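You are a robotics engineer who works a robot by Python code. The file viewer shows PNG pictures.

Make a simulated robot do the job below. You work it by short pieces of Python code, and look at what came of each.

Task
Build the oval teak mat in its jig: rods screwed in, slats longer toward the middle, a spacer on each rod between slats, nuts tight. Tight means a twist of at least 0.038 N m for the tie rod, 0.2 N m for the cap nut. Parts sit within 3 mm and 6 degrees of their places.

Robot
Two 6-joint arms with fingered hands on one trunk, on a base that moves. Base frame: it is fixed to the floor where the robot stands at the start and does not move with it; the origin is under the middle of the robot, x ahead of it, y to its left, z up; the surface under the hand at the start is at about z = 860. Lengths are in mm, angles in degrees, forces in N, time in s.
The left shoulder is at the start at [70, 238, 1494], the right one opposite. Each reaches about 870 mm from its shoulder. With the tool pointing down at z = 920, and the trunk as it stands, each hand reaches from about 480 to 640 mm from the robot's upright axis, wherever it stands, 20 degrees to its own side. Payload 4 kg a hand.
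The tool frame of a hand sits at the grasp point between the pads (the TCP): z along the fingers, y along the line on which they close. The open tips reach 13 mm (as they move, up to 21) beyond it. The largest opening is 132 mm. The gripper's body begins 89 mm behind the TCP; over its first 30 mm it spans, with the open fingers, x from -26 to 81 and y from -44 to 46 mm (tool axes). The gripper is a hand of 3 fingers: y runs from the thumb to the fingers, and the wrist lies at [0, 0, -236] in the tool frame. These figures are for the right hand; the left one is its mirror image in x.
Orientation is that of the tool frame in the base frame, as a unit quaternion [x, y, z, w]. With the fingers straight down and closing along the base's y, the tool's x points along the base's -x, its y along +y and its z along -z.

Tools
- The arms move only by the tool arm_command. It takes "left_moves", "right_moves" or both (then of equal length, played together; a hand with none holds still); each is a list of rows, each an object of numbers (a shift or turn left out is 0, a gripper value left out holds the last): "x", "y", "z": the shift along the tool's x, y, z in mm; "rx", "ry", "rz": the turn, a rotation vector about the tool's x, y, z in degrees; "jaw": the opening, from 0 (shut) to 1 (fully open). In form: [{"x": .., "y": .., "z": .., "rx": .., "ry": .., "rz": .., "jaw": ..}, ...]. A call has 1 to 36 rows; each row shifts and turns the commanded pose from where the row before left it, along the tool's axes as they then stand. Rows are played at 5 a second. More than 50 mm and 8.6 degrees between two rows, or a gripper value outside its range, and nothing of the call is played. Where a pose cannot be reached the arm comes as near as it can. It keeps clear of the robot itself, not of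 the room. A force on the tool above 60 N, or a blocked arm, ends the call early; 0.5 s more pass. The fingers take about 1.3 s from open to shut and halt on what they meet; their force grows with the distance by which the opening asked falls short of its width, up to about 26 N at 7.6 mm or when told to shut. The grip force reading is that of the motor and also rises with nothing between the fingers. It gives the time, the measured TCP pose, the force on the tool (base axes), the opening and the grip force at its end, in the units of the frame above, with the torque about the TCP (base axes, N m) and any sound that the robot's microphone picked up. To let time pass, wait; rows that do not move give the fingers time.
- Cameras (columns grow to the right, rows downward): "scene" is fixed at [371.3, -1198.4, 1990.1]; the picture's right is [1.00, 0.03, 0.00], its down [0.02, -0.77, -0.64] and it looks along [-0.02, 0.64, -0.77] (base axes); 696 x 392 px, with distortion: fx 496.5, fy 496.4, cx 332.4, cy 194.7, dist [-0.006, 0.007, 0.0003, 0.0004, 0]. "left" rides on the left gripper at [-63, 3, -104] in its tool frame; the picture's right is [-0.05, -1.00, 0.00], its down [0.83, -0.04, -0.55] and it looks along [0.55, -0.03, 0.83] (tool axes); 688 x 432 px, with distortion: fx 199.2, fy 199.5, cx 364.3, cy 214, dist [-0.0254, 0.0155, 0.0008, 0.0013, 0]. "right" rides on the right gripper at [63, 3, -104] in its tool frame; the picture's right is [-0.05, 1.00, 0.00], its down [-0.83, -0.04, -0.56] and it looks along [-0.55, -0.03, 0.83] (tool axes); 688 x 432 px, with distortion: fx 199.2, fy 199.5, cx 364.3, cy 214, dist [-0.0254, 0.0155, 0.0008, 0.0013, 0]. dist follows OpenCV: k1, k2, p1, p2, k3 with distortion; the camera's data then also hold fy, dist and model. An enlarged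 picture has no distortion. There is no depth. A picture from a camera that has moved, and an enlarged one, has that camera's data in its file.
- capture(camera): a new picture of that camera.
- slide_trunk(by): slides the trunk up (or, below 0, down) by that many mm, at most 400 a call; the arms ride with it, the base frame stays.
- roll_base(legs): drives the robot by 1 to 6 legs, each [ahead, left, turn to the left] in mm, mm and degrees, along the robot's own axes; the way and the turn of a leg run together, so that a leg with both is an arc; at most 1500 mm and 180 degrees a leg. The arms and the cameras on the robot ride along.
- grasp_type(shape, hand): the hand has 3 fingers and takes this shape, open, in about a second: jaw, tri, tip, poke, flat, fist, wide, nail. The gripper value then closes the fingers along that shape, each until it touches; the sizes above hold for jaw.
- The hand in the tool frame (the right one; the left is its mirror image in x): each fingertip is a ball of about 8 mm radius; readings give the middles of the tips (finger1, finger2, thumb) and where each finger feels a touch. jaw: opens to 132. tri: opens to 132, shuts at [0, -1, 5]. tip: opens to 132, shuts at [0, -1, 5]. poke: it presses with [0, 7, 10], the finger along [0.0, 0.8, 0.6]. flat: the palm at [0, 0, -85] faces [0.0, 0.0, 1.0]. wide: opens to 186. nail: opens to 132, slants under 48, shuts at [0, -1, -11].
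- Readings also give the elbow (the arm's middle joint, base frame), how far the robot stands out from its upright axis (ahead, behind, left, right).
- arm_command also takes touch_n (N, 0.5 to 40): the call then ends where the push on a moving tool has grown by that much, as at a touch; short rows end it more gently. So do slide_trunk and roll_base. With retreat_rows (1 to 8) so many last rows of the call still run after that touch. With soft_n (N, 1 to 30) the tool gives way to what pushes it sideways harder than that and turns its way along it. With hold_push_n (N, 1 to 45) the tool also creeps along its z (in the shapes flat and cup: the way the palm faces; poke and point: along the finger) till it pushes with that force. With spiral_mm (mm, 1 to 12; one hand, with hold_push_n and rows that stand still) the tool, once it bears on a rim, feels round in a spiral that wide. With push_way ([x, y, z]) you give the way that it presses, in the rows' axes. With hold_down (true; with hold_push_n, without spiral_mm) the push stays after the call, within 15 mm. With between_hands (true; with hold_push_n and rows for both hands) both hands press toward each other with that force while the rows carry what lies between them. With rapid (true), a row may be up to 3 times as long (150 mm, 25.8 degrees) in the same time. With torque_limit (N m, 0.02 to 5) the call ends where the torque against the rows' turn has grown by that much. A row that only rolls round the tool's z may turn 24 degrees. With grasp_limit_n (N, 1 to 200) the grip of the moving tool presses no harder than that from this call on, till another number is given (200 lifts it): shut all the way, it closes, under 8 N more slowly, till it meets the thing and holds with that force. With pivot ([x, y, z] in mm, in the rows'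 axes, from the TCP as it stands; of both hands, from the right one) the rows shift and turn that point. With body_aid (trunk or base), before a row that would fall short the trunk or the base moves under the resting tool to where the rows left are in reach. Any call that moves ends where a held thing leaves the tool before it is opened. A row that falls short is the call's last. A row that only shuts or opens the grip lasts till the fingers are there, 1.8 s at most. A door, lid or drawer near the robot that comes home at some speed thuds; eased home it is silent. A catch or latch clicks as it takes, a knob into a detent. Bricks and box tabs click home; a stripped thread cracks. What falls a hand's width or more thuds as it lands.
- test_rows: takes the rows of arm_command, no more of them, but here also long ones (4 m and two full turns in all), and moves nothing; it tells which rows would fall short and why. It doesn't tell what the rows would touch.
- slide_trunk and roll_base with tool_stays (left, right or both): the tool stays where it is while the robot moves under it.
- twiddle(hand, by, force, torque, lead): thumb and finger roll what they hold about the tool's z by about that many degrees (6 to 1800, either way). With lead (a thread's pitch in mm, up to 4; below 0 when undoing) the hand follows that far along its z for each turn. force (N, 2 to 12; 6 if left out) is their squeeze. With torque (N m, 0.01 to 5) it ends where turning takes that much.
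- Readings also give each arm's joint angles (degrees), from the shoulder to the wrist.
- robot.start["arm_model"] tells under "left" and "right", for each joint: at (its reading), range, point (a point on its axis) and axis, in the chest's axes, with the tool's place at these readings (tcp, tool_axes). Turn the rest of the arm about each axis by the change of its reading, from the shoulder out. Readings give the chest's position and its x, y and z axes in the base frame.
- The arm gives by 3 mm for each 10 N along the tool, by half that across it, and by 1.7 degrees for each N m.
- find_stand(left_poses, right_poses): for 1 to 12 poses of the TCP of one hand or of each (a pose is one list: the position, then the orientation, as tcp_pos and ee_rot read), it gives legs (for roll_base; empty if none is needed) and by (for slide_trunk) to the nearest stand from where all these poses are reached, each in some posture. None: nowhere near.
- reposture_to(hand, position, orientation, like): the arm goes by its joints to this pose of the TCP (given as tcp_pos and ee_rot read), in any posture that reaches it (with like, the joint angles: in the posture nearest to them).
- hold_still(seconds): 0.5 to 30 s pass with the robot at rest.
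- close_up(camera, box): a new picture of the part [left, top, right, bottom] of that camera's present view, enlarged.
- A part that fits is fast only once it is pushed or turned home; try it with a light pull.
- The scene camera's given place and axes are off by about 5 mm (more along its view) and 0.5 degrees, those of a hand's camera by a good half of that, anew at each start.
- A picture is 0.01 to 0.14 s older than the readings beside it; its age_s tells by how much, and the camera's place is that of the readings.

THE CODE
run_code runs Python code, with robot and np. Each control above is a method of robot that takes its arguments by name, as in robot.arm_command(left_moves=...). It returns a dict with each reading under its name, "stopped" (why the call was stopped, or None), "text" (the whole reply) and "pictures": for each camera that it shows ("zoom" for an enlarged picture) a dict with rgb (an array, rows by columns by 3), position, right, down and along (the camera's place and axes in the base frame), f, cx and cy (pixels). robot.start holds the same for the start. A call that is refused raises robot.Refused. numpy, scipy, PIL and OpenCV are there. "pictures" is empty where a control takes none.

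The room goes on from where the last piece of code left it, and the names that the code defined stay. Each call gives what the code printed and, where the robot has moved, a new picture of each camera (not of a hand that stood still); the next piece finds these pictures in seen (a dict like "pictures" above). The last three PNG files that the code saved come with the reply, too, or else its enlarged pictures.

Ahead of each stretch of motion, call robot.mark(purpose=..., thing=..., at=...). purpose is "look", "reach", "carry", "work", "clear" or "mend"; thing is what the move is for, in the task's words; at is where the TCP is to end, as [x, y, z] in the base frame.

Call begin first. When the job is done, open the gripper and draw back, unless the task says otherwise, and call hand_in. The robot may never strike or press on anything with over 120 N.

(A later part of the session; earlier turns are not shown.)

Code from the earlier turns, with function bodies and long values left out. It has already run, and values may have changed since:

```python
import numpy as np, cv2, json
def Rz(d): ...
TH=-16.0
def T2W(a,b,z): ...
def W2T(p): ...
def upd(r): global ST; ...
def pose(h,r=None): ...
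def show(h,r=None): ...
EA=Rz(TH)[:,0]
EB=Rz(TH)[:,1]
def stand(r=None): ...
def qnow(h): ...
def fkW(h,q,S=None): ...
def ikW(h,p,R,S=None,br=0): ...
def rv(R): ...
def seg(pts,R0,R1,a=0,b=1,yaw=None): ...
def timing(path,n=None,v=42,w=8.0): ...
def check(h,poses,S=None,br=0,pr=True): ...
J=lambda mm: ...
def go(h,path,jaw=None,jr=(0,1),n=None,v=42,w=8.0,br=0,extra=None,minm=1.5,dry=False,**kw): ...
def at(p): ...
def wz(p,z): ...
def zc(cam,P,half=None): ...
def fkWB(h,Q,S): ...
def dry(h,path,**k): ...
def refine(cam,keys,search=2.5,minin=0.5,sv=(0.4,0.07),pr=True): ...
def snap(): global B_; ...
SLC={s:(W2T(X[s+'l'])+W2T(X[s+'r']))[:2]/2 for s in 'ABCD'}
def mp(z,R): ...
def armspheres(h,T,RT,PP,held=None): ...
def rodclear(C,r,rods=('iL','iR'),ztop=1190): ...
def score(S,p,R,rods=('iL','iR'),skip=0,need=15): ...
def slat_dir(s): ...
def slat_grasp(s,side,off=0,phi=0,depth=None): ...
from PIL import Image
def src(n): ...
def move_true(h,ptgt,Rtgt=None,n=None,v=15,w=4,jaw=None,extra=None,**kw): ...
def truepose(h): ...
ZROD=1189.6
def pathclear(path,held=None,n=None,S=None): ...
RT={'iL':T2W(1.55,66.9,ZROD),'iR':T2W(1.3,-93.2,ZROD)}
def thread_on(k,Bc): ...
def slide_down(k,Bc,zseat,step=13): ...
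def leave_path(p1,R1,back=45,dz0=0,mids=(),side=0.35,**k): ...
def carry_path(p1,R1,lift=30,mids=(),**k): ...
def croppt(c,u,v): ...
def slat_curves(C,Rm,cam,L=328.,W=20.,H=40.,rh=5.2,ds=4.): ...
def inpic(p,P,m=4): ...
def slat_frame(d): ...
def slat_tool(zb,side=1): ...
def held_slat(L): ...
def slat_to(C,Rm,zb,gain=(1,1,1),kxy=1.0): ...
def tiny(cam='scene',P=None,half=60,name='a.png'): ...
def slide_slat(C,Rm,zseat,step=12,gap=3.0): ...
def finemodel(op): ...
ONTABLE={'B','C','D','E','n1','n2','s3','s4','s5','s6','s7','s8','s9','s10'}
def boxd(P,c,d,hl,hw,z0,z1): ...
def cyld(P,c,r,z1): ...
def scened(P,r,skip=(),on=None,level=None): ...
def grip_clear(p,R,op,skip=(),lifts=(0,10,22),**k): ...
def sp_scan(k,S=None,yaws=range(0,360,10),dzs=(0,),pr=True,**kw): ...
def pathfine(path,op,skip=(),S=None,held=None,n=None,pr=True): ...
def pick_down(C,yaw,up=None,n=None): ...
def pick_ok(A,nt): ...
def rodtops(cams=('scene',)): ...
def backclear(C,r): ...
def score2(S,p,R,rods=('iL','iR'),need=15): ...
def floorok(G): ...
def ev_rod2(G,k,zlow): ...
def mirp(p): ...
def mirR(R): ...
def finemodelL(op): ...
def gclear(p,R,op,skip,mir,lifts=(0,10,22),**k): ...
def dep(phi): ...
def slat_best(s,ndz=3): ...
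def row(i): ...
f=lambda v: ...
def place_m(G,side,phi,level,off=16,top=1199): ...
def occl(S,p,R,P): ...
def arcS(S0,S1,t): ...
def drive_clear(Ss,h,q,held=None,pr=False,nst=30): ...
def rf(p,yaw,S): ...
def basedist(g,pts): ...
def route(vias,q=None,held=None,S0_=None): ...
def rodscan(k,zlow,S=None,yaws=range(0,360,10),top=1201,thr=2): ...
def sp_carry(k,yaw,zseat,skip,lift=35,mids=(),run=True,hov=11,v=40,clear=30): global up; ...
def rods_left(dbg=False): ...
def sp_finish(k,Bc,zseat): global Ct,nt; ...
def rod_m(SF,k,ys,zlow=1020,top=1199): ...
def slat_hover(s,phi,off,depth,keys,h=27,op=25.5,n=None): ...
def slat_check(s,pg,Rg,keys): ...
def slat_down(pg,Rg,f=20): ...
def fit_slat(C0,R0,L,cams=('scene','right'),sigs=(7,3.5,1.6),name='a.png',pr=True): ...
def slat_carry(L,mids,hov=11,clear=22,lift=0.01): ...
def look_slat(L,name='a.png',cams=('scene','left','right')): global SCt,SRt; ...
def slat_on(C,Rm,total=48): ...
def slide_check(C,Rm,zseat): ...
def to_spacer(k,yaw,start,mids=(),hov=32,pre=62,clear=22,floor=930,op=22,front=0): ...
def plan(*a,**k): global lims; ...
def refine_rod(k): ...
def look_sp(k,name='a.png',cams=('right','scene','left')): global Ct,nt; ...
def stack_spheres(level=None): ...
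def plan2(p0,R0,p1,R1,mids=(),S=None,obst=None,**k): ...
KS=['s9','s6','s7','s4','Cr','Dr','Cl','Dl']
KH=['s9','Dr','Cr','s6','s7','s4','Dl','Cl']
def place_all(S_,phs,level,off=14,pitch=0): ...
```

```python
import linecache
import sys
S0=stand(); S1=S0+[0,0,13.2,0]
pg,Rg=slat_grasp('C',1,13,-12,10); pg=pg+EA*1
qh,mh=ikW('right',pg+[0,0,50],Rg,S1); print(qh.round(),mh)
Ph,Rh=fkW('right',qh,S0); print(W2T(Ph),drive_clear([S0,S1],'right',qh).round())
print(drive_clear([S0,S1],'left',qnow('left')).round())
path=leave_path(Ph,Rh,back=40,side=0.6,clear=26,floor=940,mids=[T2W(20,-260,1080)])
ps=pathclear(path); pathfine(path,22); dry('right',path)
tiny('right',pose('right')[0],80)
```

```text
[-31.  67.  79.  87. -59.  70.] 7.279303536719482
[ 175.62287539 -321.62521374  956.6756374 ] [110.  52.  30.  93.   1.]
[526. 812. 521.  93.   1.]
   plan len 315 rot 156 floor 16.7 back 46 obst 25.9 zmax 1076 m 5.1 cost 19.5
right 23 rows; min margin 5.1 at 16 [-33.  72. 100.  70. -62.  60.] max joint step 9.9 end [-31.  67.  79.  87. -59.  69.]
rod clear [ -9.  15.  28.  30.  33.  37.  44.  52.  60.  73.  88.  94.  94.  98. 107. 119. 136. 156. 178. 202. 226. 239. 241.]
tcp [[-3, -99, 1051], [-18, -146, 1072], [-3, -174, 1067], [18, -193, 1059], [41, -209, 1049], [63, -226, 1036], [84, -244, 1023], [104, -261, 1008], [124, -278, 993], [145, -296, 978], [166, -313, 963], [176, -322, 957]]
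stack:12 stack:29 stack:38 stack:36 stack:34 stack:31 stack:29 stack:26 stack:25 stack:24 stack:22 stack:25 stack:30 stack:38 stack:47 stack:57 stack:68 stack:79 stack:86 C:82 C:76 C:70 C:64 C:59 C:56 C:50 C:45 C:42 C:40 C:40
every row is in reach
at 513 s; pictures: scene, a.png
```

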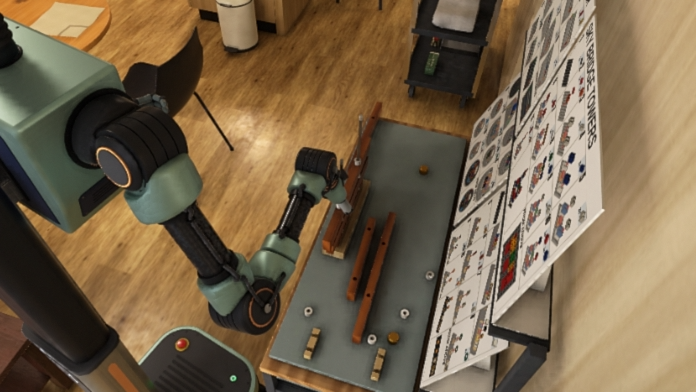

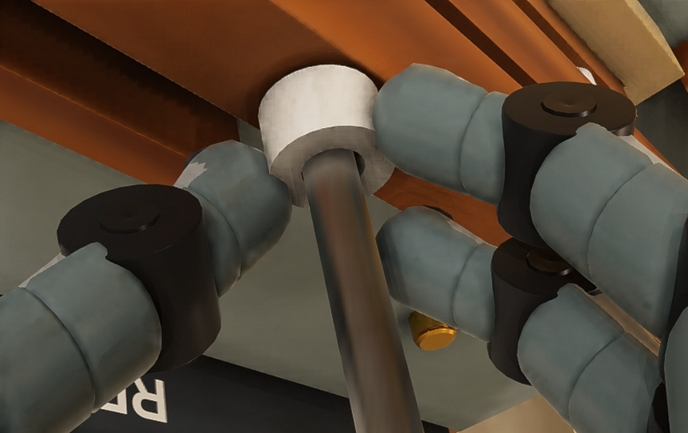

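```python
robot.mark(purpose='clear',thing='spacer',at=at(pose('right')[0]))
r=upd(robot.arm_command(right_moves=[{'jaw':J(23.5)}])); show('right')
path=leave_path(Ph,Rh,back=40,side=0.6,clear=26,floor=940,mids=[T2W(20,-260,1080)]); ps=pathclear(path); assert dry('right',path)
robot.mark(purpose='reach',thing='slat',at=at(pg))
r=go('right',path,v=34); assert r['stopped'] is None and pose('right')[0][2]>Ph[2]-4
r=upd(robot.roll_base(legs=[[0,0,13.2]])); S=stand(); print(r['stopped'],r.get('cut short'),W2T(np.r_[S[:2],0]).round(1),S[2]-TH,S[3]); show('right')
snap(); refine('scene',KS,pr=False); refine('right',KH); pt,Rt=truepose('right'); print(W2T(pt))
print(place_all(S,(-15,-13,-11,-9,-7),3),'sagged',place_all(S,(-15,-13,-11,-9,-7),3,pitch=3),[score2(S[None],*slat_grasp('C',1,13,ph,10)).round(1) for ph in(-14,-12,-10)])
tiny('right',pt,120)
```

```text
right t 513.7 stop: None p [ 376.9 -411.3 1039.5] T [   2.5  -89.  1039.5] z [ 0.233  0.359 -0.904] x [-0.781 -0.485 -0.394] 
   F [-0.7, 0.5, -0.3] M [-0.02, -0.02, -0.03] open 22.5 grip 0.0 tips [[12.6, 18.5, 5.9], [-11.2, 17.7, 5.4], [0.3, -20.3, 3.2]] q [-9.2, 28.0, 0.0, 115.1, 21.9, -78.4, -51.7]
    {'left_mean force': [0.37, 0.22, 0.25], 'right_mean force': [0.03, -0.17, -0.14], "right joints allow a turn about the tool's z of": [220.0, -120.0]}
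   plan len 315 rot 156 floor 16.7 back 46 obst 25.9 zmax 1076 m 5.2 cost 19.5
right 23 rows; min margin 5.2 at 16 [-32.  72. 100.  69. -62.  60.] max joint step 9.9 end [-31.  67.  79.  87. -59.  69.]
rod clear [ -9.  15.  28.  30.  33.  37.  44.  52.  60.  73.  88.  94.  94.  98. 107. 119. 136. 156. 178. 202. 226. 239. 241.]
tcp [[-4, -99, 1051], [-18, -146, 1073], [-3, -174, 1067], [19, -192, 1059], [41, -209, 1048], [63, -226, 1036], [84, -244, 1022], [104, -261, 1008], [124, -278, 993], [145, -296, 978], [166, -313, 963], [176, -322, 957]]
every row is in reach
right 24 rows; min margin 5.2 at 17 [-33.  72. 100.  70. -62.  60.] max joint step 9.6 end [-31.  67.  79.  87. -59.  69.]
right t 519.4 stop: None p [ 478.3 -681.7  955.1] T [ 174.5 -321.   955.1] z [-0.189  0.095 -0.977] x [ 0.469  0.883 -0.005] 
   F [1.1, 0.2, -0.2] M [0.0, 0.0, -0.02] open 22.5 grip 0.1 tips [[11.7, 20.2, 5.3], [-11.6, 19.0, 5.5], [0.3, -20.3, 3.2]] q [-29.4, 66.9, 0.0, 79.0, 86.7, -60.5, 69.6]
    {"right joints allow a turn about the tool's z of": [100.0, -240.0]}
   err [-1.1  0.6 -1.6] [-0.23  0.29  0.31]
None None [-440.1 -460.8    0. ] 90.0 -2.900000000000091
right t 520.8 stop: None p [ 470.6 -540.2  956.9] T [ 128.1 -187.1  956.9] z [-0.203  0.052 -0.978] x [ 0.259  0.966 -0.002] 
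   F [0.2, -0.4, 0.2] M [-0.01, 0.0, -0.02] open 22.5 grip 0.0 tips [[11.7, 20.2, 5.3], [-11.6, 19.0, 5.5], [0.3, -20.3, 3.2]] q [-29.4, 67.0, 0.0, 79.1, 86.8, -60.5, 69.7]
right [('Cr', [-0.9, 0.4]), ('s7', [-1.0, 0.6]), ('s4', [-1.0, 0.2])] -> [ 0.69  0.24 -0.14 -0.04  0.05  0.01] res 0.6
[ 128.08946033 -185.91214913  956.68090938]
[np.float64(7.7), np.float64(8.1), np.float64(7.6), np.float64(5.9), np.float64(4.1)] sagged [np.float64(4.0), np.float64(4.5), np.float64(5.2), np.float64(5.9), np.float64(6.7)] [array([13.7]), array([13.5]), array([13.3])]
at 521 s; pictures: scene, right, left, a.png
```

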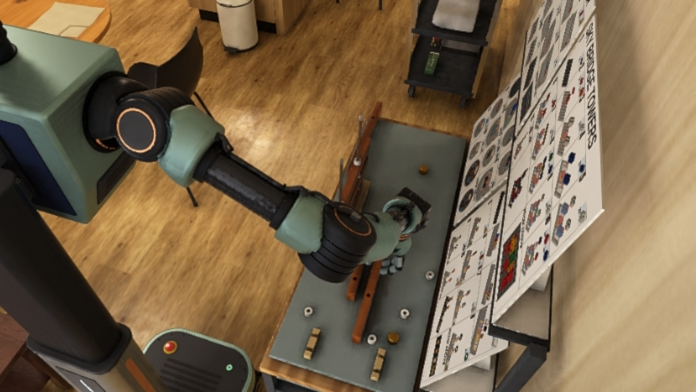

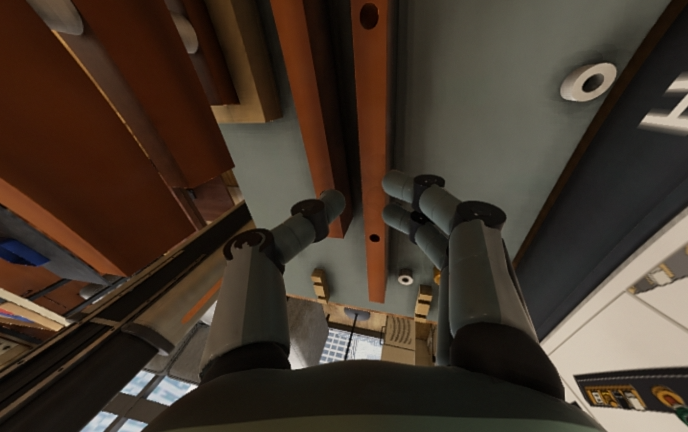

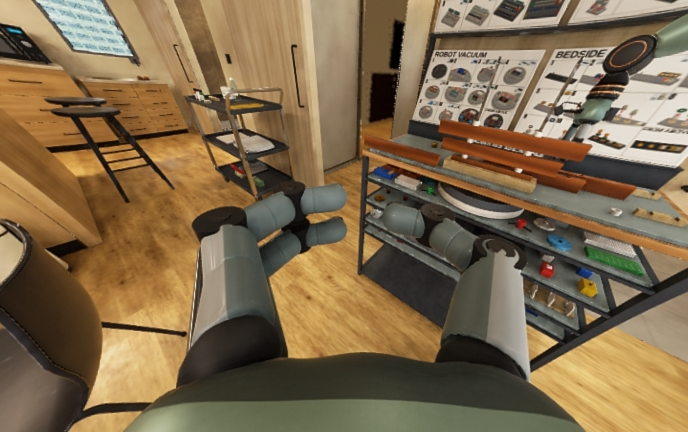

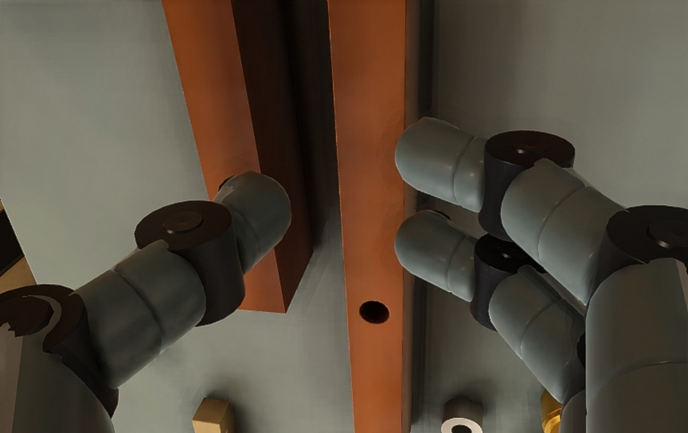

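```python
KH=['s9','Dr','Cr','s6','s7','s4','Dl','Cl']
pC,RC_=slat_hover('C',-12,13,10,KH,h=24)
print([np.round(grip_clear(pC+EA*da,RC_,22.8,('C',))[0],1) for da in(-1,0,1)])
tiny('right',pC,120)
```

```text
right 4 rows; min margin 7.8 at 0 [-30.  66.  78.  87. -60.  69.] max joint step 2.8 end [-25.  60.  74.  81. -63.  66.]
right t 522.0 stop: None p [ 469.2 -536.7  930.9] T [ 125.8 -184.1  930.9] z [-0.205  0.051 -0.978] x [ 0.262  0.965 -0.004] 
   F [0.9, 0.2, -0.3] M [0.0, -0.01, 0.02] open 22.5 grip 0.0 tips [[11.7, 20.2, 5.3], [-11.6, 19.0, 5.5], [0.3, -20.3, 3.2]] q [-23.3, 59.9, 0.0, 74.3, 79.9, -63.9, 66.9]
    {"right joints allow a turn about the tool's z of": [100.0, -240.0]}
right [('Cr', [-1.0, -0.1]), ('s7', [-0.9, -0.2]), ('s4', [-0.9, -0.2])] -> [ 0.79  0.04 -0.21  0.01  0.04 -0.01] res 0.9
slat top centre [ 125.44 -171.99  912.2 ] turn (about a,b,z) [0.06 0.19 0.99] moved [-0.04  0.01 -0.1   0.1  -0.13 -0.02  0.17] sc 2.70 6
tips across [ 19.2  18.  -20. ] target err [-0.4 -0.4 24.4] [-0.09  0.13  0.02]
[np.float64(1.3), np.float64(2.1), np.float64(3.0)]
at 522 s; pictures: scene, right, a.png
```

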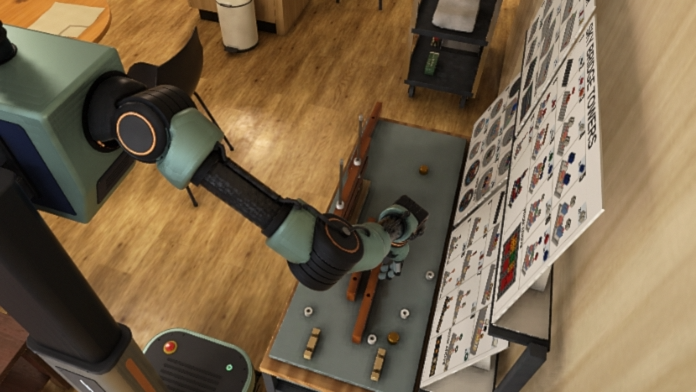

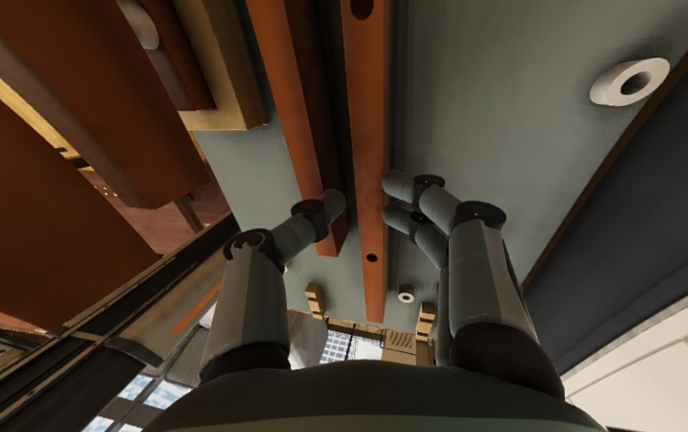

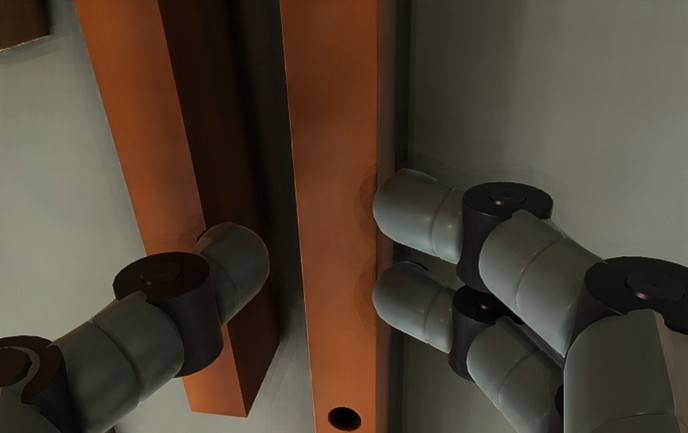

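```python
nn=np.cross(slat_dir('C'),[0,0,1.])
ok=slat_down(pC+nn*0.7,RC_,24)
if ok:
    snap(); refine('right',KH,pr=False); pt,Rt=truepose('right'); C,Rm=fit_slat(wz(T2W(*SLC['C'],0),912.3),slat_frame(slat_dir('C')),380,cams=('right',),sigs=(4,2.5,1.5),name=None)
    SCt=Rt.T@(C-pt); SRt=Rt.T@Rm; print(SCt,rv(SRt@np.diag([1,-1,-1])))
tiny('right',pC,120)
```

```text
right t 523.5 stop: None p [ 469.6 -537.2  907.1] T [ 126.4 -184.5  907.1] z [-0.198  0.051 -0.979] x [ 0.258  0.966 -0.001] 
   F [-0.2, 0.1, -0.6] M [0.01, -0.04, 0.0] open 22.5 grip 0.1 tips [[11.7, 20.2, 5.3], [-11.6, 19.0, 5.5], [0.3, -20.3, 3.2]] q [-18.6, 54.6, 0.0, 69.3, 74.7, -65.2, 63.8]
    {"right joints allow a turn about the tool's z of": [100.0, -230.0]}
right t 524.7 stop: None p [ 470.1 -537.3  907. ] T [ 126.9 -184.5  907. ] z [-0.194  0.05  -0.98 ] x [ 0.26   0.965 -0.002] 
   F [0.0, -0.3, 0.4] M [-0.04, -0.08, -0.05] open 15.1 grip 23.7 tips [[11.7, 16.0, 4.6], [-11.9, 15.7, 5.5], [0.1, -15.6, 4.4]] q [-18.6, 54.6, 0.0, 69.4, 74.5, -65.1, 64.0]
    {'left_mean force': [-0.06, -0.1, 0.18], 'right_mean force': [0.57, -0.16, 0.23], 'right_touch': [[12.0, 9.8, 5.7], [-10.7, 10.4, 7.1], [-0.5, -10.1, 2.3]], "right joints allow a turn about the tool's z of": [100.0, -230.0]}
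slat top centre [ 126.22 -171.41  912.56] turn (about a,b,z) [-0.11  3.01  1.04] moved [ 0.53 -0.78  0.26  1.51  0.18  0.09  0.13] sc 2.77 6
[12.60743552 -1.77441136 -5.30007461] [-8.64014295  0.01375011  0.09425243]
at 525 s; pictures: scene, right, a.png
```

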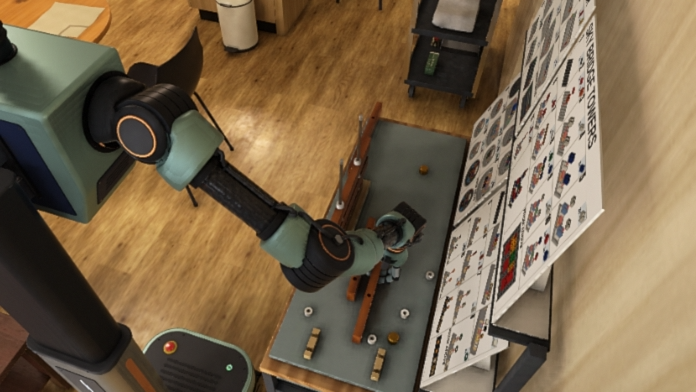

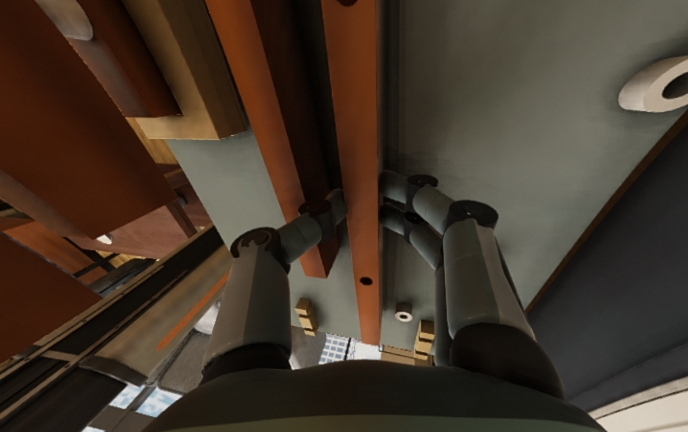

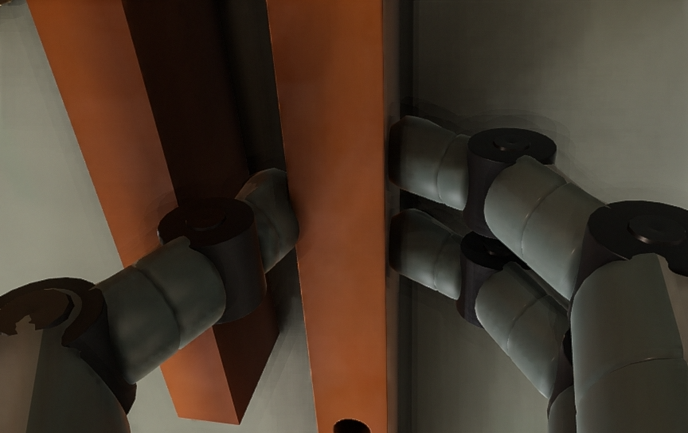

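```python
ONTABLE.discard('C')
p0,R0=pose('right'); path=seg([p0,p0+[0,0,45],p0+[0,0,85]+EB*12],R0,R0); ps=pathclear(path,held_slat(380),n=8)
robot.mark(purpose='carry',thing='slat',at=at(slat_tool(1032.7)[0]))
r=go('right',path,n=8,extra=[{}])
KS=['s9','s6','s7','s4','Dr','Dl']; KH=['s9','Dr','s6','s7','s4','Dl']
C,Rm=look_slat(380)
for z in np.linspace(ZROD+11,1032.7,6):
    sc,q,cl=score(stand()[None],*slat_tool(z),need=0); print(round(z),sc.round(1),q.round(),cl.round())
```

```text
right 8 rows; min margin 0.9 at 7 [-40.  80.  84. 100. -52.  72.] max joint step 4.6 end [-40.  80.  84. 100. -52.  72.]
rod clear [96. 96. 96. 96. 96. 96. 96. 96.]
tcp [[127, -184, 913], [127, -183, 938], [127, -179, 965], [127, -174, 988]]
right 8 rows; min margin 0.9 at 7 [-40.  80.  84. 100. -52.  72.] max joint step 4.6 end [-40.  80.  84. 100. -52.  72.]
Traceback (most recent call last):
  File "code230", line 4, in <module>
    r=go('right',path,n=8,extra=[{}])
  File "code26", line 10, in go
    assert m.min()>minm,m.round(1)
           ^^^^^^^^^^^^
AssertionError: [12.9 11.6 10.   8.2  6.2  3.9  2.1  0.9]
at 525 s; pictures: none, as the robot has not moved
```

```python
for z in np.linspace(ZROD+11,1032.7,6):
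    sc,q,cl=score(stand()[None],*slat_tool(z),need=0); print(round(z),sc.round(1),q.round(),cl.round())
for db in(0,20,40,60,80): print(db,[ikW('right',p0+EB*db+[0,0,dz],R0)[1].round(1) for dz in(45,60,80,100,140,200)])
path=slat_carry(380,[T2W(110,-40,1120)],lift=45)
```

```text
1201 [5.] [[  16.   63.  104.   76. -110.  107.]] [64.]
1167 [8.6] [[  12.   61.  103.   73. -106.  105.]] [52.]
1133 [11.3] [[   9.   58.  102.   69. -104.  103.]] [50.]
1100 [13.5] [[   7.   55.  100.   65. -101.  100.]] [37.]
1066 [11.9] [[  6.  51.  97.  61. -99.  97.]] [14.]
1033 [9.9] [[  5.  47.  94.  56. -97.  94.]] [10.]
0 [np.float64(7.8), np.float64(5.1), np.float64(-1.1), np.float64(-99.0), np.float64(-99.0), np.float64(-99.0)]
20 [np.float64(9.8), np.float64(7.7), np.float64(4.1), np.float64(-99.0), np.float64(-99.0), np.float64(-99.0)]
40 [np.float64(11.6), np.float64(9.9), np.float64(7.2), np.float64(3.7), np.float64(-99.0), np.float64(-99.0)]
60 [np.float64(13.2), np.float64(11.8), np.float64(9.6), np.float64(7.1), np.float64(-2.6), np.float64(-99.0)]
80 [np.float64(14.8), np.float64(13.5), np.float64(11.7), np.float64(9.7), np.float64(4.7), np.float64(-99.0)]
   plan len 389 rot 37 floor 21.4 back 95 obst 21.9 zmax 1254 m 4.0 cost 9.3
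   plan len 389 rot 30 floor 14.1 back 95 obst 21.8 zmax 1248 m 4.0 cost 9.3
right 13 rows; min margin 4.0 at 8 [   3.   74.   94.   87. -100.   97.] max joint step 8.3 end [  16.   63.  104.   76. -110.  107.]
rod clear [96. 95. 85. 71. 60. 43. 29. 25. 29. 24. 29. 15.  4.]
tcp [[127, -184, 922], [119, -166, 987], [100, -134, 1055], [81, -100, 1122], [62, -69, 1190], [31, -39, 1253], [3, -26, 1235]]
every row is in reach
back [ 87.  98. 103.  93.  93. 115. 142. 174. 201. 204. 212. 214. 216.]
[([127.0, 889.0], [121.0, 888.0]), ([127.0, 919.0], [120.0, 918.0]), ([124.0, 959.0], [102.0, 946.0]), ([113.0, 1000.0], [91.0, 974.0]), ([99.0, 1041.0], [84.0, 999.0]), ([86.0, 1080.0], [78.0, 1026.0]), ([75.0, 1116.0], [73.0, 1056.0]), ([65.0, 1150.0], [67.0, 1091.0]), ([57.0, 1180.0], [60.0, 1129.0]), ([48.0, 1206.0], [51.0, 1172.0]), ([32.0, 1222.0], [32.0, 1214.0]), ([11.0, 1210.0], [10.0, 1211.0]), ([1.0, 1201.0], [2.0, 1201.0])]
at 525 s; pictures: scene
```

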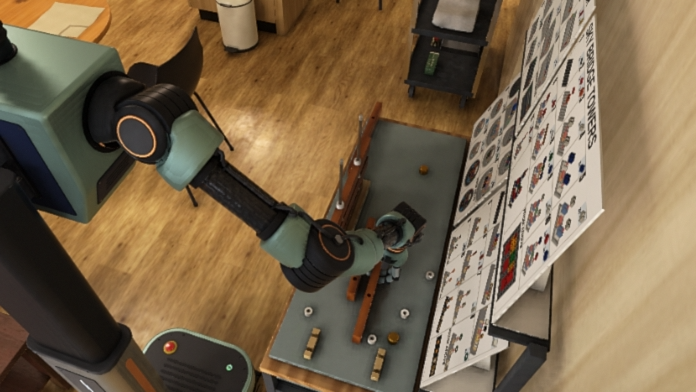

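```python
p0,R0=pose('right'); path=seg([p0,p0+[0,0,45],p0+[0,0,72]+EB*18],R0,R0); ps=pathclear(path,held_slat(380),n=6)
r=go('right',path,n=6,extra=[{}])
KS=['s9','s6','s7','s4','Dr','Dl']; KH=['s9','Dr','s6','s7','s4','Dl']
C,Rm=look_slat(380)
for z in np.linspace(ZROD+11,1032.7,6):
    sc,q,cl=score(stand()[None],*slat_tool(z),need=0); print(round(z),sc.round(1),q.round(),cl.round())
```

```text
right 6 rows; min margin 5.4 at 5 [-31.  71.  81.  90. -60.  72.] max joint step 4.1 end [-31.  71.  81.  90. -60.  72.]
rod clear [96. 96. 96. 96. 97. 96.]
tcp [[127, -184, 914], [127, -180, 946], [127, -170, 974]]
right 6 rows; min margin 5.4 at 5 [-31.  71.  81.  90. -60.  72.] max joint step 4.1 end [-31.  71.  81.  90. -60.  72.]
right t 526.5 stop: None p [ 475.9 -520.1  979.3] T [ 127.7 -166.3  979.3] z [-0.196  0.05  -0.979] x [ 0.259  0.966 -0.003] 
   F [0.8, -0.1, -2.1] M [0.01, -0.02, 0.01] open 15.2 grip 24.0 tips [[11.7, 16.0, 4.6], [-12.1, 16.0, 5.2], [0.1, -15.6, 4.4]] q [-28.3, 69.9, 0.0, 80.9, 87.8, -61.9, 72.3]
    {'right_touch': [[12.2, 9.1, 5.4], [-12.1, 10.1, 5.7], [-0.2, -9.5, 3.7]], "right joints allow a turn about the tool's z of": [100.0, -240.0]}
   err [0.8 0.1 0.3] [-0.02  0.17  0.07]
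right [('s7', [-1.4, 0.3]), ('s4', [-1.1, 0.5])] -> [ 0.9   0.35  0.33 -0.03  0.09 -0.  ] res 0.4
left cam turn [0.153 0.066 0.167] sc 2.77
slat top centre [ 127.99 -153.64  984.91] turn (about a,b,z) [-0.88  4.61  1.05] moved [-0.02 -0.51  0.33  0.76  1.64  0.24 -0.53] sc 1.97 13
   iL hole bottom - rod top [ 121.72 -141.3  -245.74] hole top [ 124.93 -140.66 -205.88]
   iR hole bottom - rod top [ 124.73 -141.21 -243.38] hole top [ 127.95 -140.57 -203.51]
   in tool [12.59 -1.32 -5.7 ] [-7.11 -0.81  0.04]
1201 [5.8] [[  15.   63.  106.   75. -109.  108.]] [64.]
1167 [9.3] [[  11.   61.  105.   72. -106.  106.]] [52.]
1133 [11.7] [[   8.   59.  104.   68. -103.  104.]] [49.]
1100 [13.4] [[   6.   55.  102.   64. -101.  101.]] [38.]
1066 [11.9] [[  5.  51.  99.  59. -99.  98.]] [14.]
1033 [9.5] [[  4.  47.  96.  55. -96.  95.]] [9.]
at 527 s; pictures: scene, right, a.png
```

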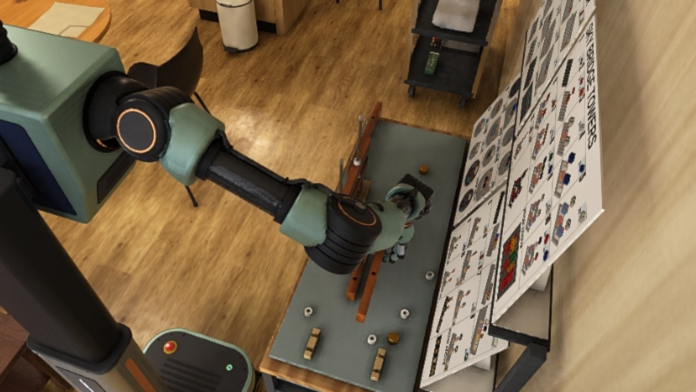

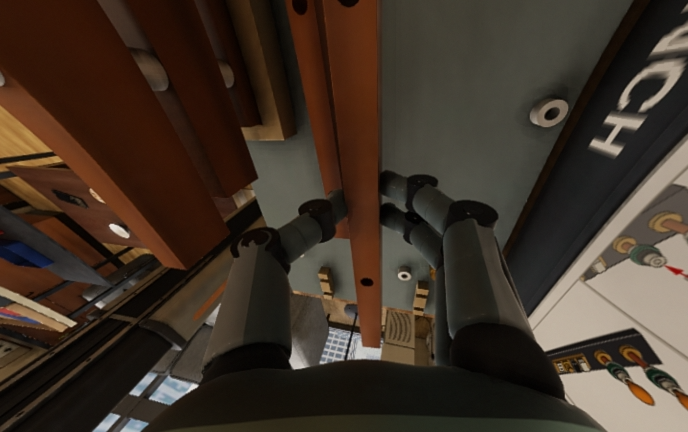

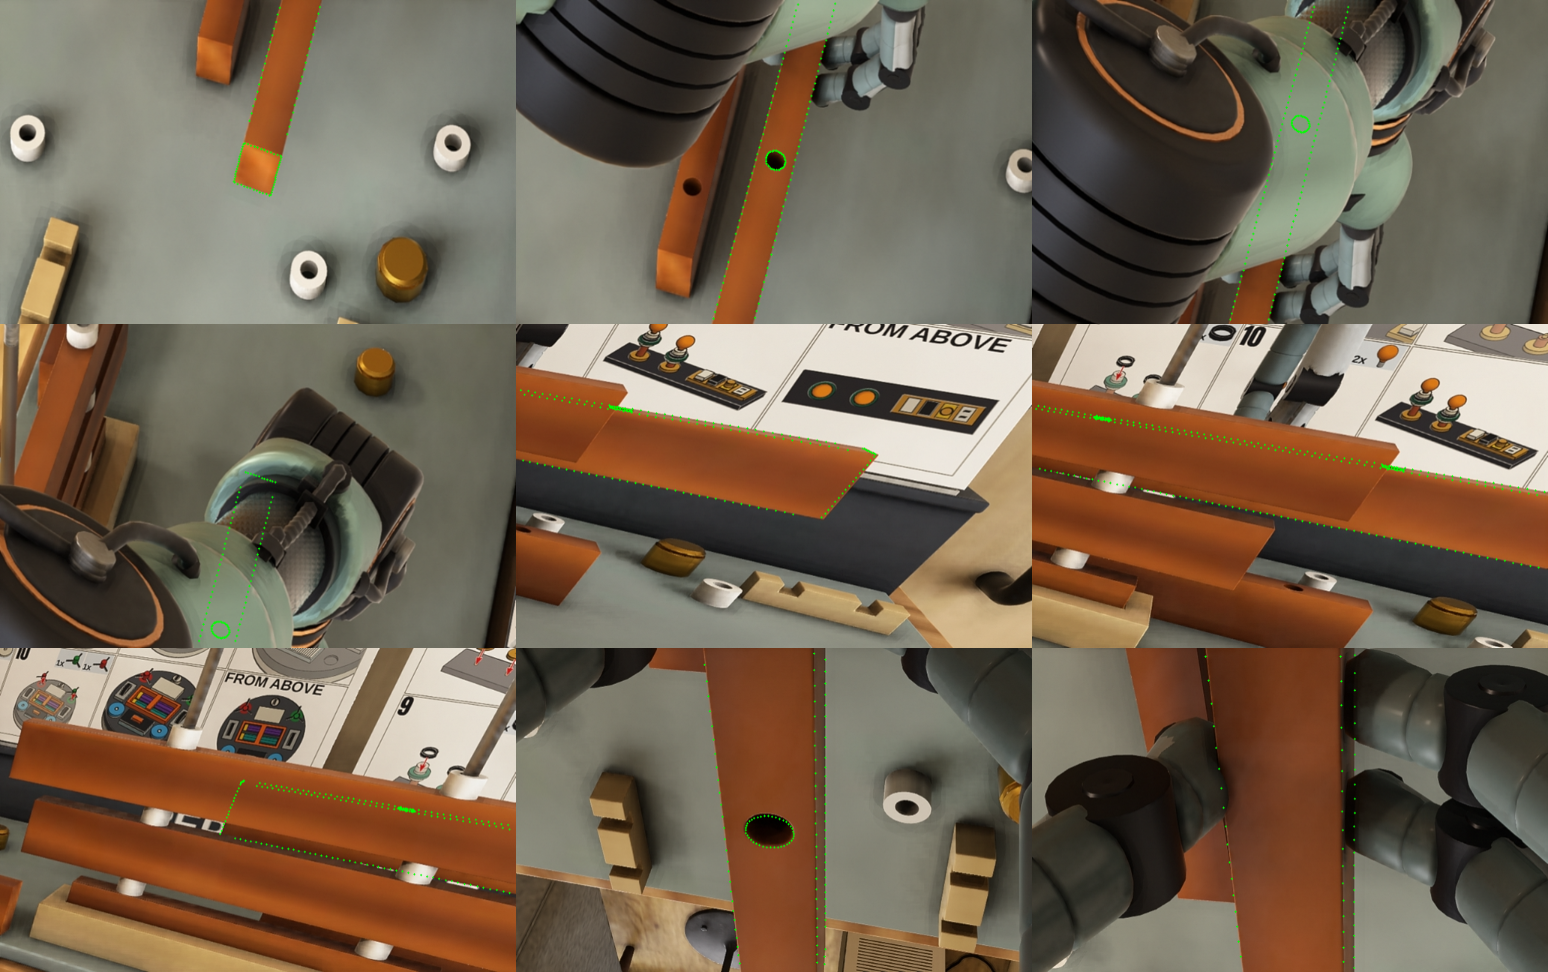

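```python
path=slat_carry(380,[T2W(110,-40,1120)],clear=24)
ps=timing(path,v=32); HS=held_slat(380); q,m=check('right',ps); C_,r_=armspheres('right',*fkWB('right',q,stand()),HS); d=rodclear(C_,r_).min(1); print(d.round())
if d[:-3].min()>15:
    go('right',path,v=32,extra=[{}])
    C,Rm=look_slat(380)
```

```text
plan len 365 rot 38 floor 35.2 back 100 obst 24.0 zmax 1257 m 4.0 cost 8.7
   plan len 367 rot 29 floor 36.8 back 100 obst 24.0 zmax 1256 m 4.0 cost 8.7
right 11 rows; min margin 4.0 at 6 [   4.   74.   94.   86. -100.   95.] max joint step 11.3 end [  15.   63.  106.   75. -109.  108.]
rod clear [90. 76. 63. 50. 38. 33. 35. 25. 34. 15.  4.]
tcp [[125, -158, 992], [109, -129, 1055], [90, -94, 1125], [66, -64, 1194], [31, -36, 1257], [2, -26, 1235]]
every row is in reach
back [106.  98.  94. 112. 138. 170. 191. 206. 212. 214. 215.]
[([128.0, 968.0], [111.0, 948.0]), ([124.0, 1006.0], [97.0, 965.0]), ([113.0, 1049.0], [88.0, 993.0]), ([100.0, 1086.0], [85.0, 1025.0]), ([87.0, 1120.0], [79.0, 1059.0]), ([76.0, 1152.0], [70.0, 1096.0]), ([66.0, 1182.0], [60.0, 1136.0]), ([57.0, 1210.0], [49.0, 1179.0]), ([36.0, 1225.0], [30.0, 1221.0]), ([12.0, 1210.0], [10.0, 1211.0]), ([1.0, 1201.0], [2.0, 1201.0])]
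right 14 rows; min margin 4.0 at 8 [   3.   74.   94.   86. -100.   95.] max joint step 9.3 end [  15.   63.  106.   75. -109.  108.]
[91. 80. 70. 60. 50. 41. 33. 32. 35. 27. 29. 29. 12.  4.]
right 14 rows; min margin 4.0 at 8 [   3.   74.   94.   86. -100.   95.] max joint step 9.3 end [  15.   63.  106.   75. -109.  108.]
right t 529.7 stop: None p [ 394.3 -352.  1236. ] T [   2.9  -27.2 1236. ] z [-0.116  0.048 -0.992] x [0.28  0.96  0.014] 
   F [-0.4, -0.6, -1.5] M [-0.05, 0.01, 0.01] open 15.1 grip 23.8 tips [[11.7, 16.0, 4.6], [-12.1, 16.0, 5.2], [0.1, -15.6, 4.4]] q [16.9, 61.4, 0.0, 105.8, 73.8, -111.0, 107.7]
    {'right_touch': [[11.8, 10.2, 6.0], [-12.6, 10.1, 6.0], [-0.2, -10.3, 2.4]], "right joints allow a turn about the tool's z of": [60.0, -280.0]}
   err [ 0.8 -1.7  1.4] [-0.03  0.05 -0.18]
right [('s9', [-0.8, -0.7]), ('s4', [-0.8, -0.4]), ('Dl', [-1.0, -0.7])] -> [ 0.77 -0.49 -0.19  0.02  0.    0.06] res 1.5
left cam turn [0.15  0.052 0.156] sc 2.91
slat top centre [   3.23  -15.03 1241.19] turn (about a,b,z) [-0.31  0.97 -0.14] moved [ 0.3  -0.21 -0.11  0.45  0.87  0.17 -0.8 ] sc 2.43 14
   iL hole bottom - rod top [ 1.2  -2.25 11.15] hole top [ 1.87 -2.04 51.14]
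   iR hole bottom - rod top [ 0.82 -2.2  12.03] hole top [ 1.49 -1.98 52.03]
   in tool [12.89 -1.09 -5.61] [-6.2  -1.25 -0.01]
at 530 s; pictures: scene, right, a.png
```

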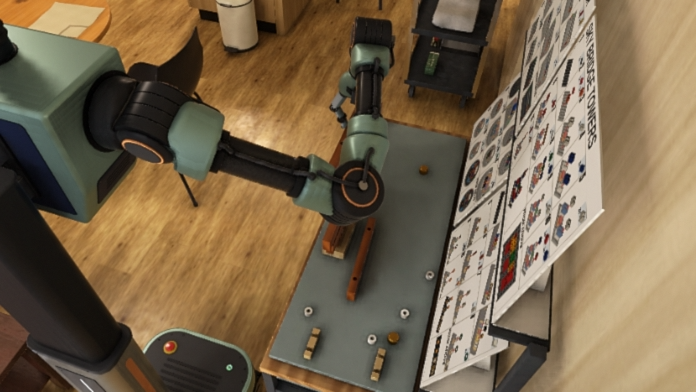

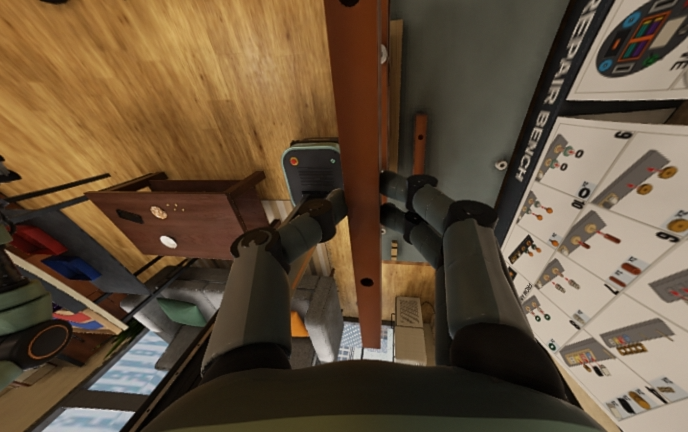

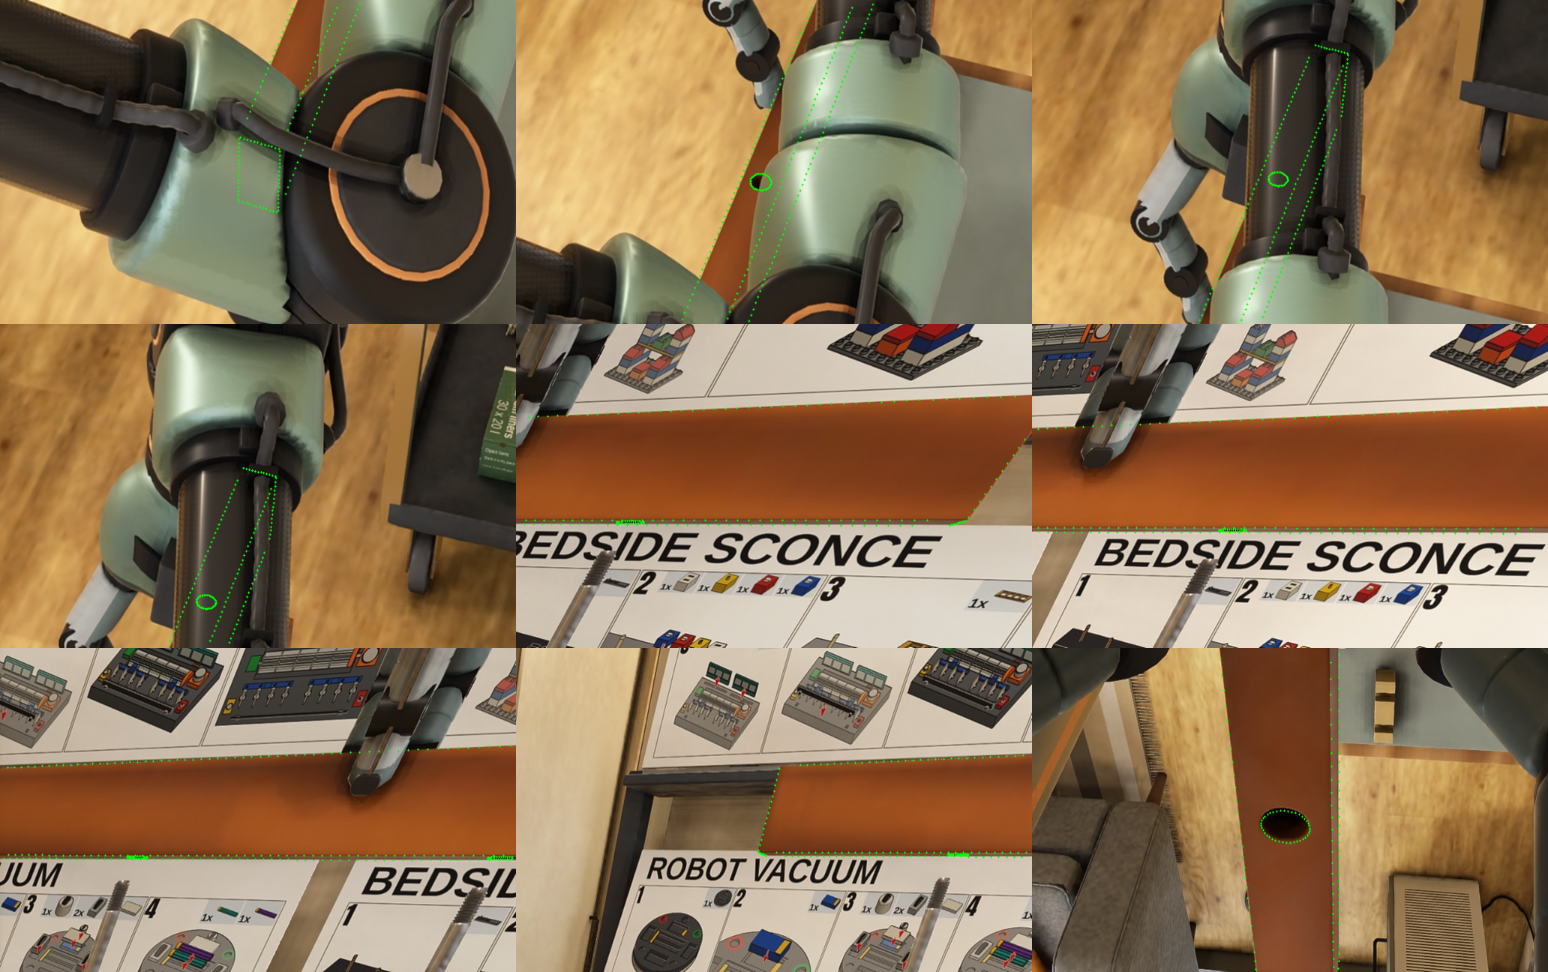

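```python
p1,R1=slat_to(C,Rm,ZROD+3.5,gain=(1,1,1)); print(ikW('right',p1,R1))
move_true('right',p1,R1,n=3,extra=[{}])
C,Rm=look_slat(380,name=None)
Image.fromarray(np.hstack([cv2.resize(zc(c,P_,h)['rgb'],(688,400)) for c,P_,h in(('left',RT['iL'],25),('left',RT['iR'],25))])).save('a.png')
```

```text
(array([  13.83483822,   63.18813365,  106.63799016,   73.93926482, -107.86900756,  107.94516189]), np.float64(7.1309924447351705))
right 3 rows; min margin 7.1 at 2 [  14.   63.  107.   74. -108.  108.] max joint step 1.3 end [  14.   63.  107.   74. -108.  108.]
right t 530.6 stop: None p [ 391.7 -348.2 1225.8] T [  -0.6  -24.3 1225.8] z [-0.1    0.053 -0.994] x [0.279 0.96  0.023] 
   F [0.0, 0.7, -2.1] M [-0.05, 0.01, 0.03] open 15.1 grip 24.2 tips [[12.9, 15.1, 5.4], [-12.2, 15.1, 4.7], [0.1, -15.6, 4.4]] q [16.5, 59.8, 0.0, 106.2, 71.2, -110.9, 107.4]
    {'right_touch': [[11.7, 10.6, 6.3], [-11.5, 10.0, 5.9], [0.0, -10.2, 3.5]], "right joints allow a turn about the tool's z of": [60.0, -280.0]}
right [('s9', [-1.5, -0.3]), ('s4', [-1.1, -0.2]), ('Dl', [-1.3, 0.0])] -> [ 0.97 -0.1   0.38  0.    0.05 -0.02] res 0.9
left cam turn [0.149 0.072 0.153] sc 2.94
slat top centre [  -0.15  -10.19 1232.88] turn (about a,b,z) [ 0.18  0.   -0.09] moved [ 1.1   0.05  0.78 -0.09 -0.29  0.03 -1.46] sc 2.33 14
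   iL hole bottom - rod top [-1.57  2.94  3.53] hole top [-1.57  2.81 43.53]
   iR hole bottom - rod top [-1.83  2.99  3.04] hole top [-1.83  2.86 43.04]
   in tool [14.01 -1.23 -6.36] [-6.38 -1.11 -0.04]
at 531 s; pictures: scene, right, a.png
```

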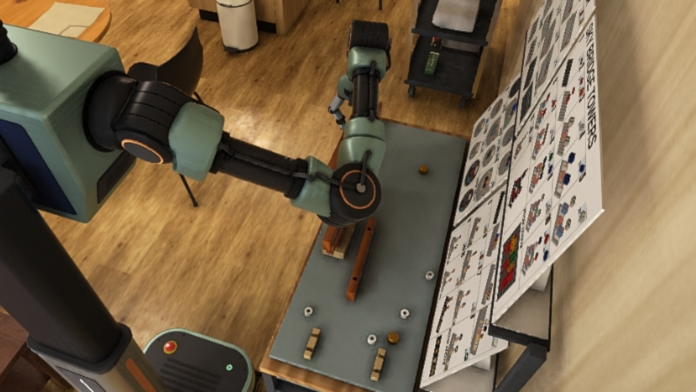

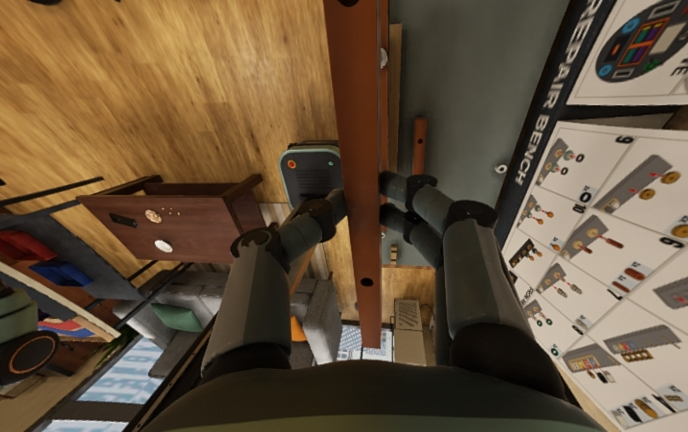

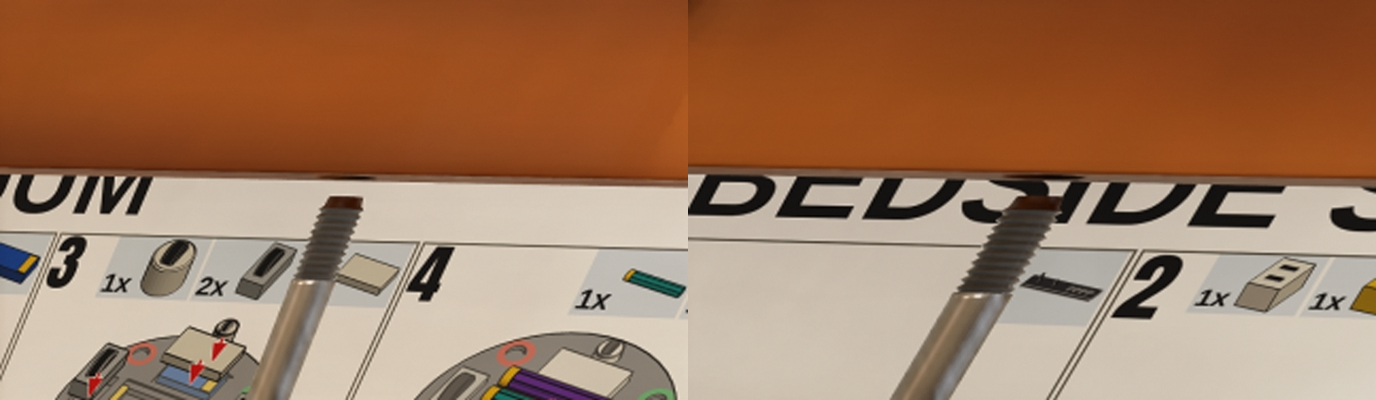

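```python
SCt=np.array([12.8,-1.15,-5.7])
pt,Rt=truepose('right'); print(W2T(pt))
for cams in(('left','right'),('left',),('right',)):
    C,Rm=fit_slat(pt+Rt@SCt,Rt@SRt,380,cams=cams,sigs=(2.5,1.5),name='a.png' if len(cams)==2 else None); print(cams,Rt.T@(C-pt))
    for k,x in(('iL',80),('iR',-80)): print('  ',k,'hole bottom - rod top',(Rz(-TH)@(C+Rm@[x,0,-40]-RT[k])).round(2))
```

```text
[   0.30147234  -24.05011328 1226.11796848]
slat top centre [  -0.16  -10.13 1232.85] turn (about a,b,z) [ 0.16 -0.07 -0.09] moved [ 1.26  0.02  0.65 -0.04  0.04  0.01 -1.58] sc 2.96 10
('left', 'right') [14.06789638 -1.23821634 -6.32098927]
   iL hole bottom - rod top [-1.54  2.98  3.47]
   iR hole bottom - rod top [-1.79  3.04  3.03]
slat top centre [  -5.39  -11.33 1232.53] turn (about a,b,z) [ 0.21 -2.21 -1.33] moved [ 0.04  5.24  0.34 -1.11 -0.07 -2.46  0.05] sc 3.14 4
('left',) [12.83696906 -6.39963949 -5.44942827]
   iL hole bottom - rod top [-3.55  1.78  3.29]
   iR hole bottom - rod top [-7.24  1.88  2.63]
slat top centre [  -0.38  -11.23 1231.32] turn (about a,b,z) [ 0.06  0.03 -0.07] moved [ 0.15  0.24 -0.87  0.01  0.23  0.04  0.04] sc 2.98 6
('right',) [12.93253449 -1.28653526 -4.80189718]
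   iL hole bottom - rod top [-1.85  1.82  1.81]
   iR hole bottom - rod top [-2.05  1.87  1.63]
at 531 s; pictures: a.png
```

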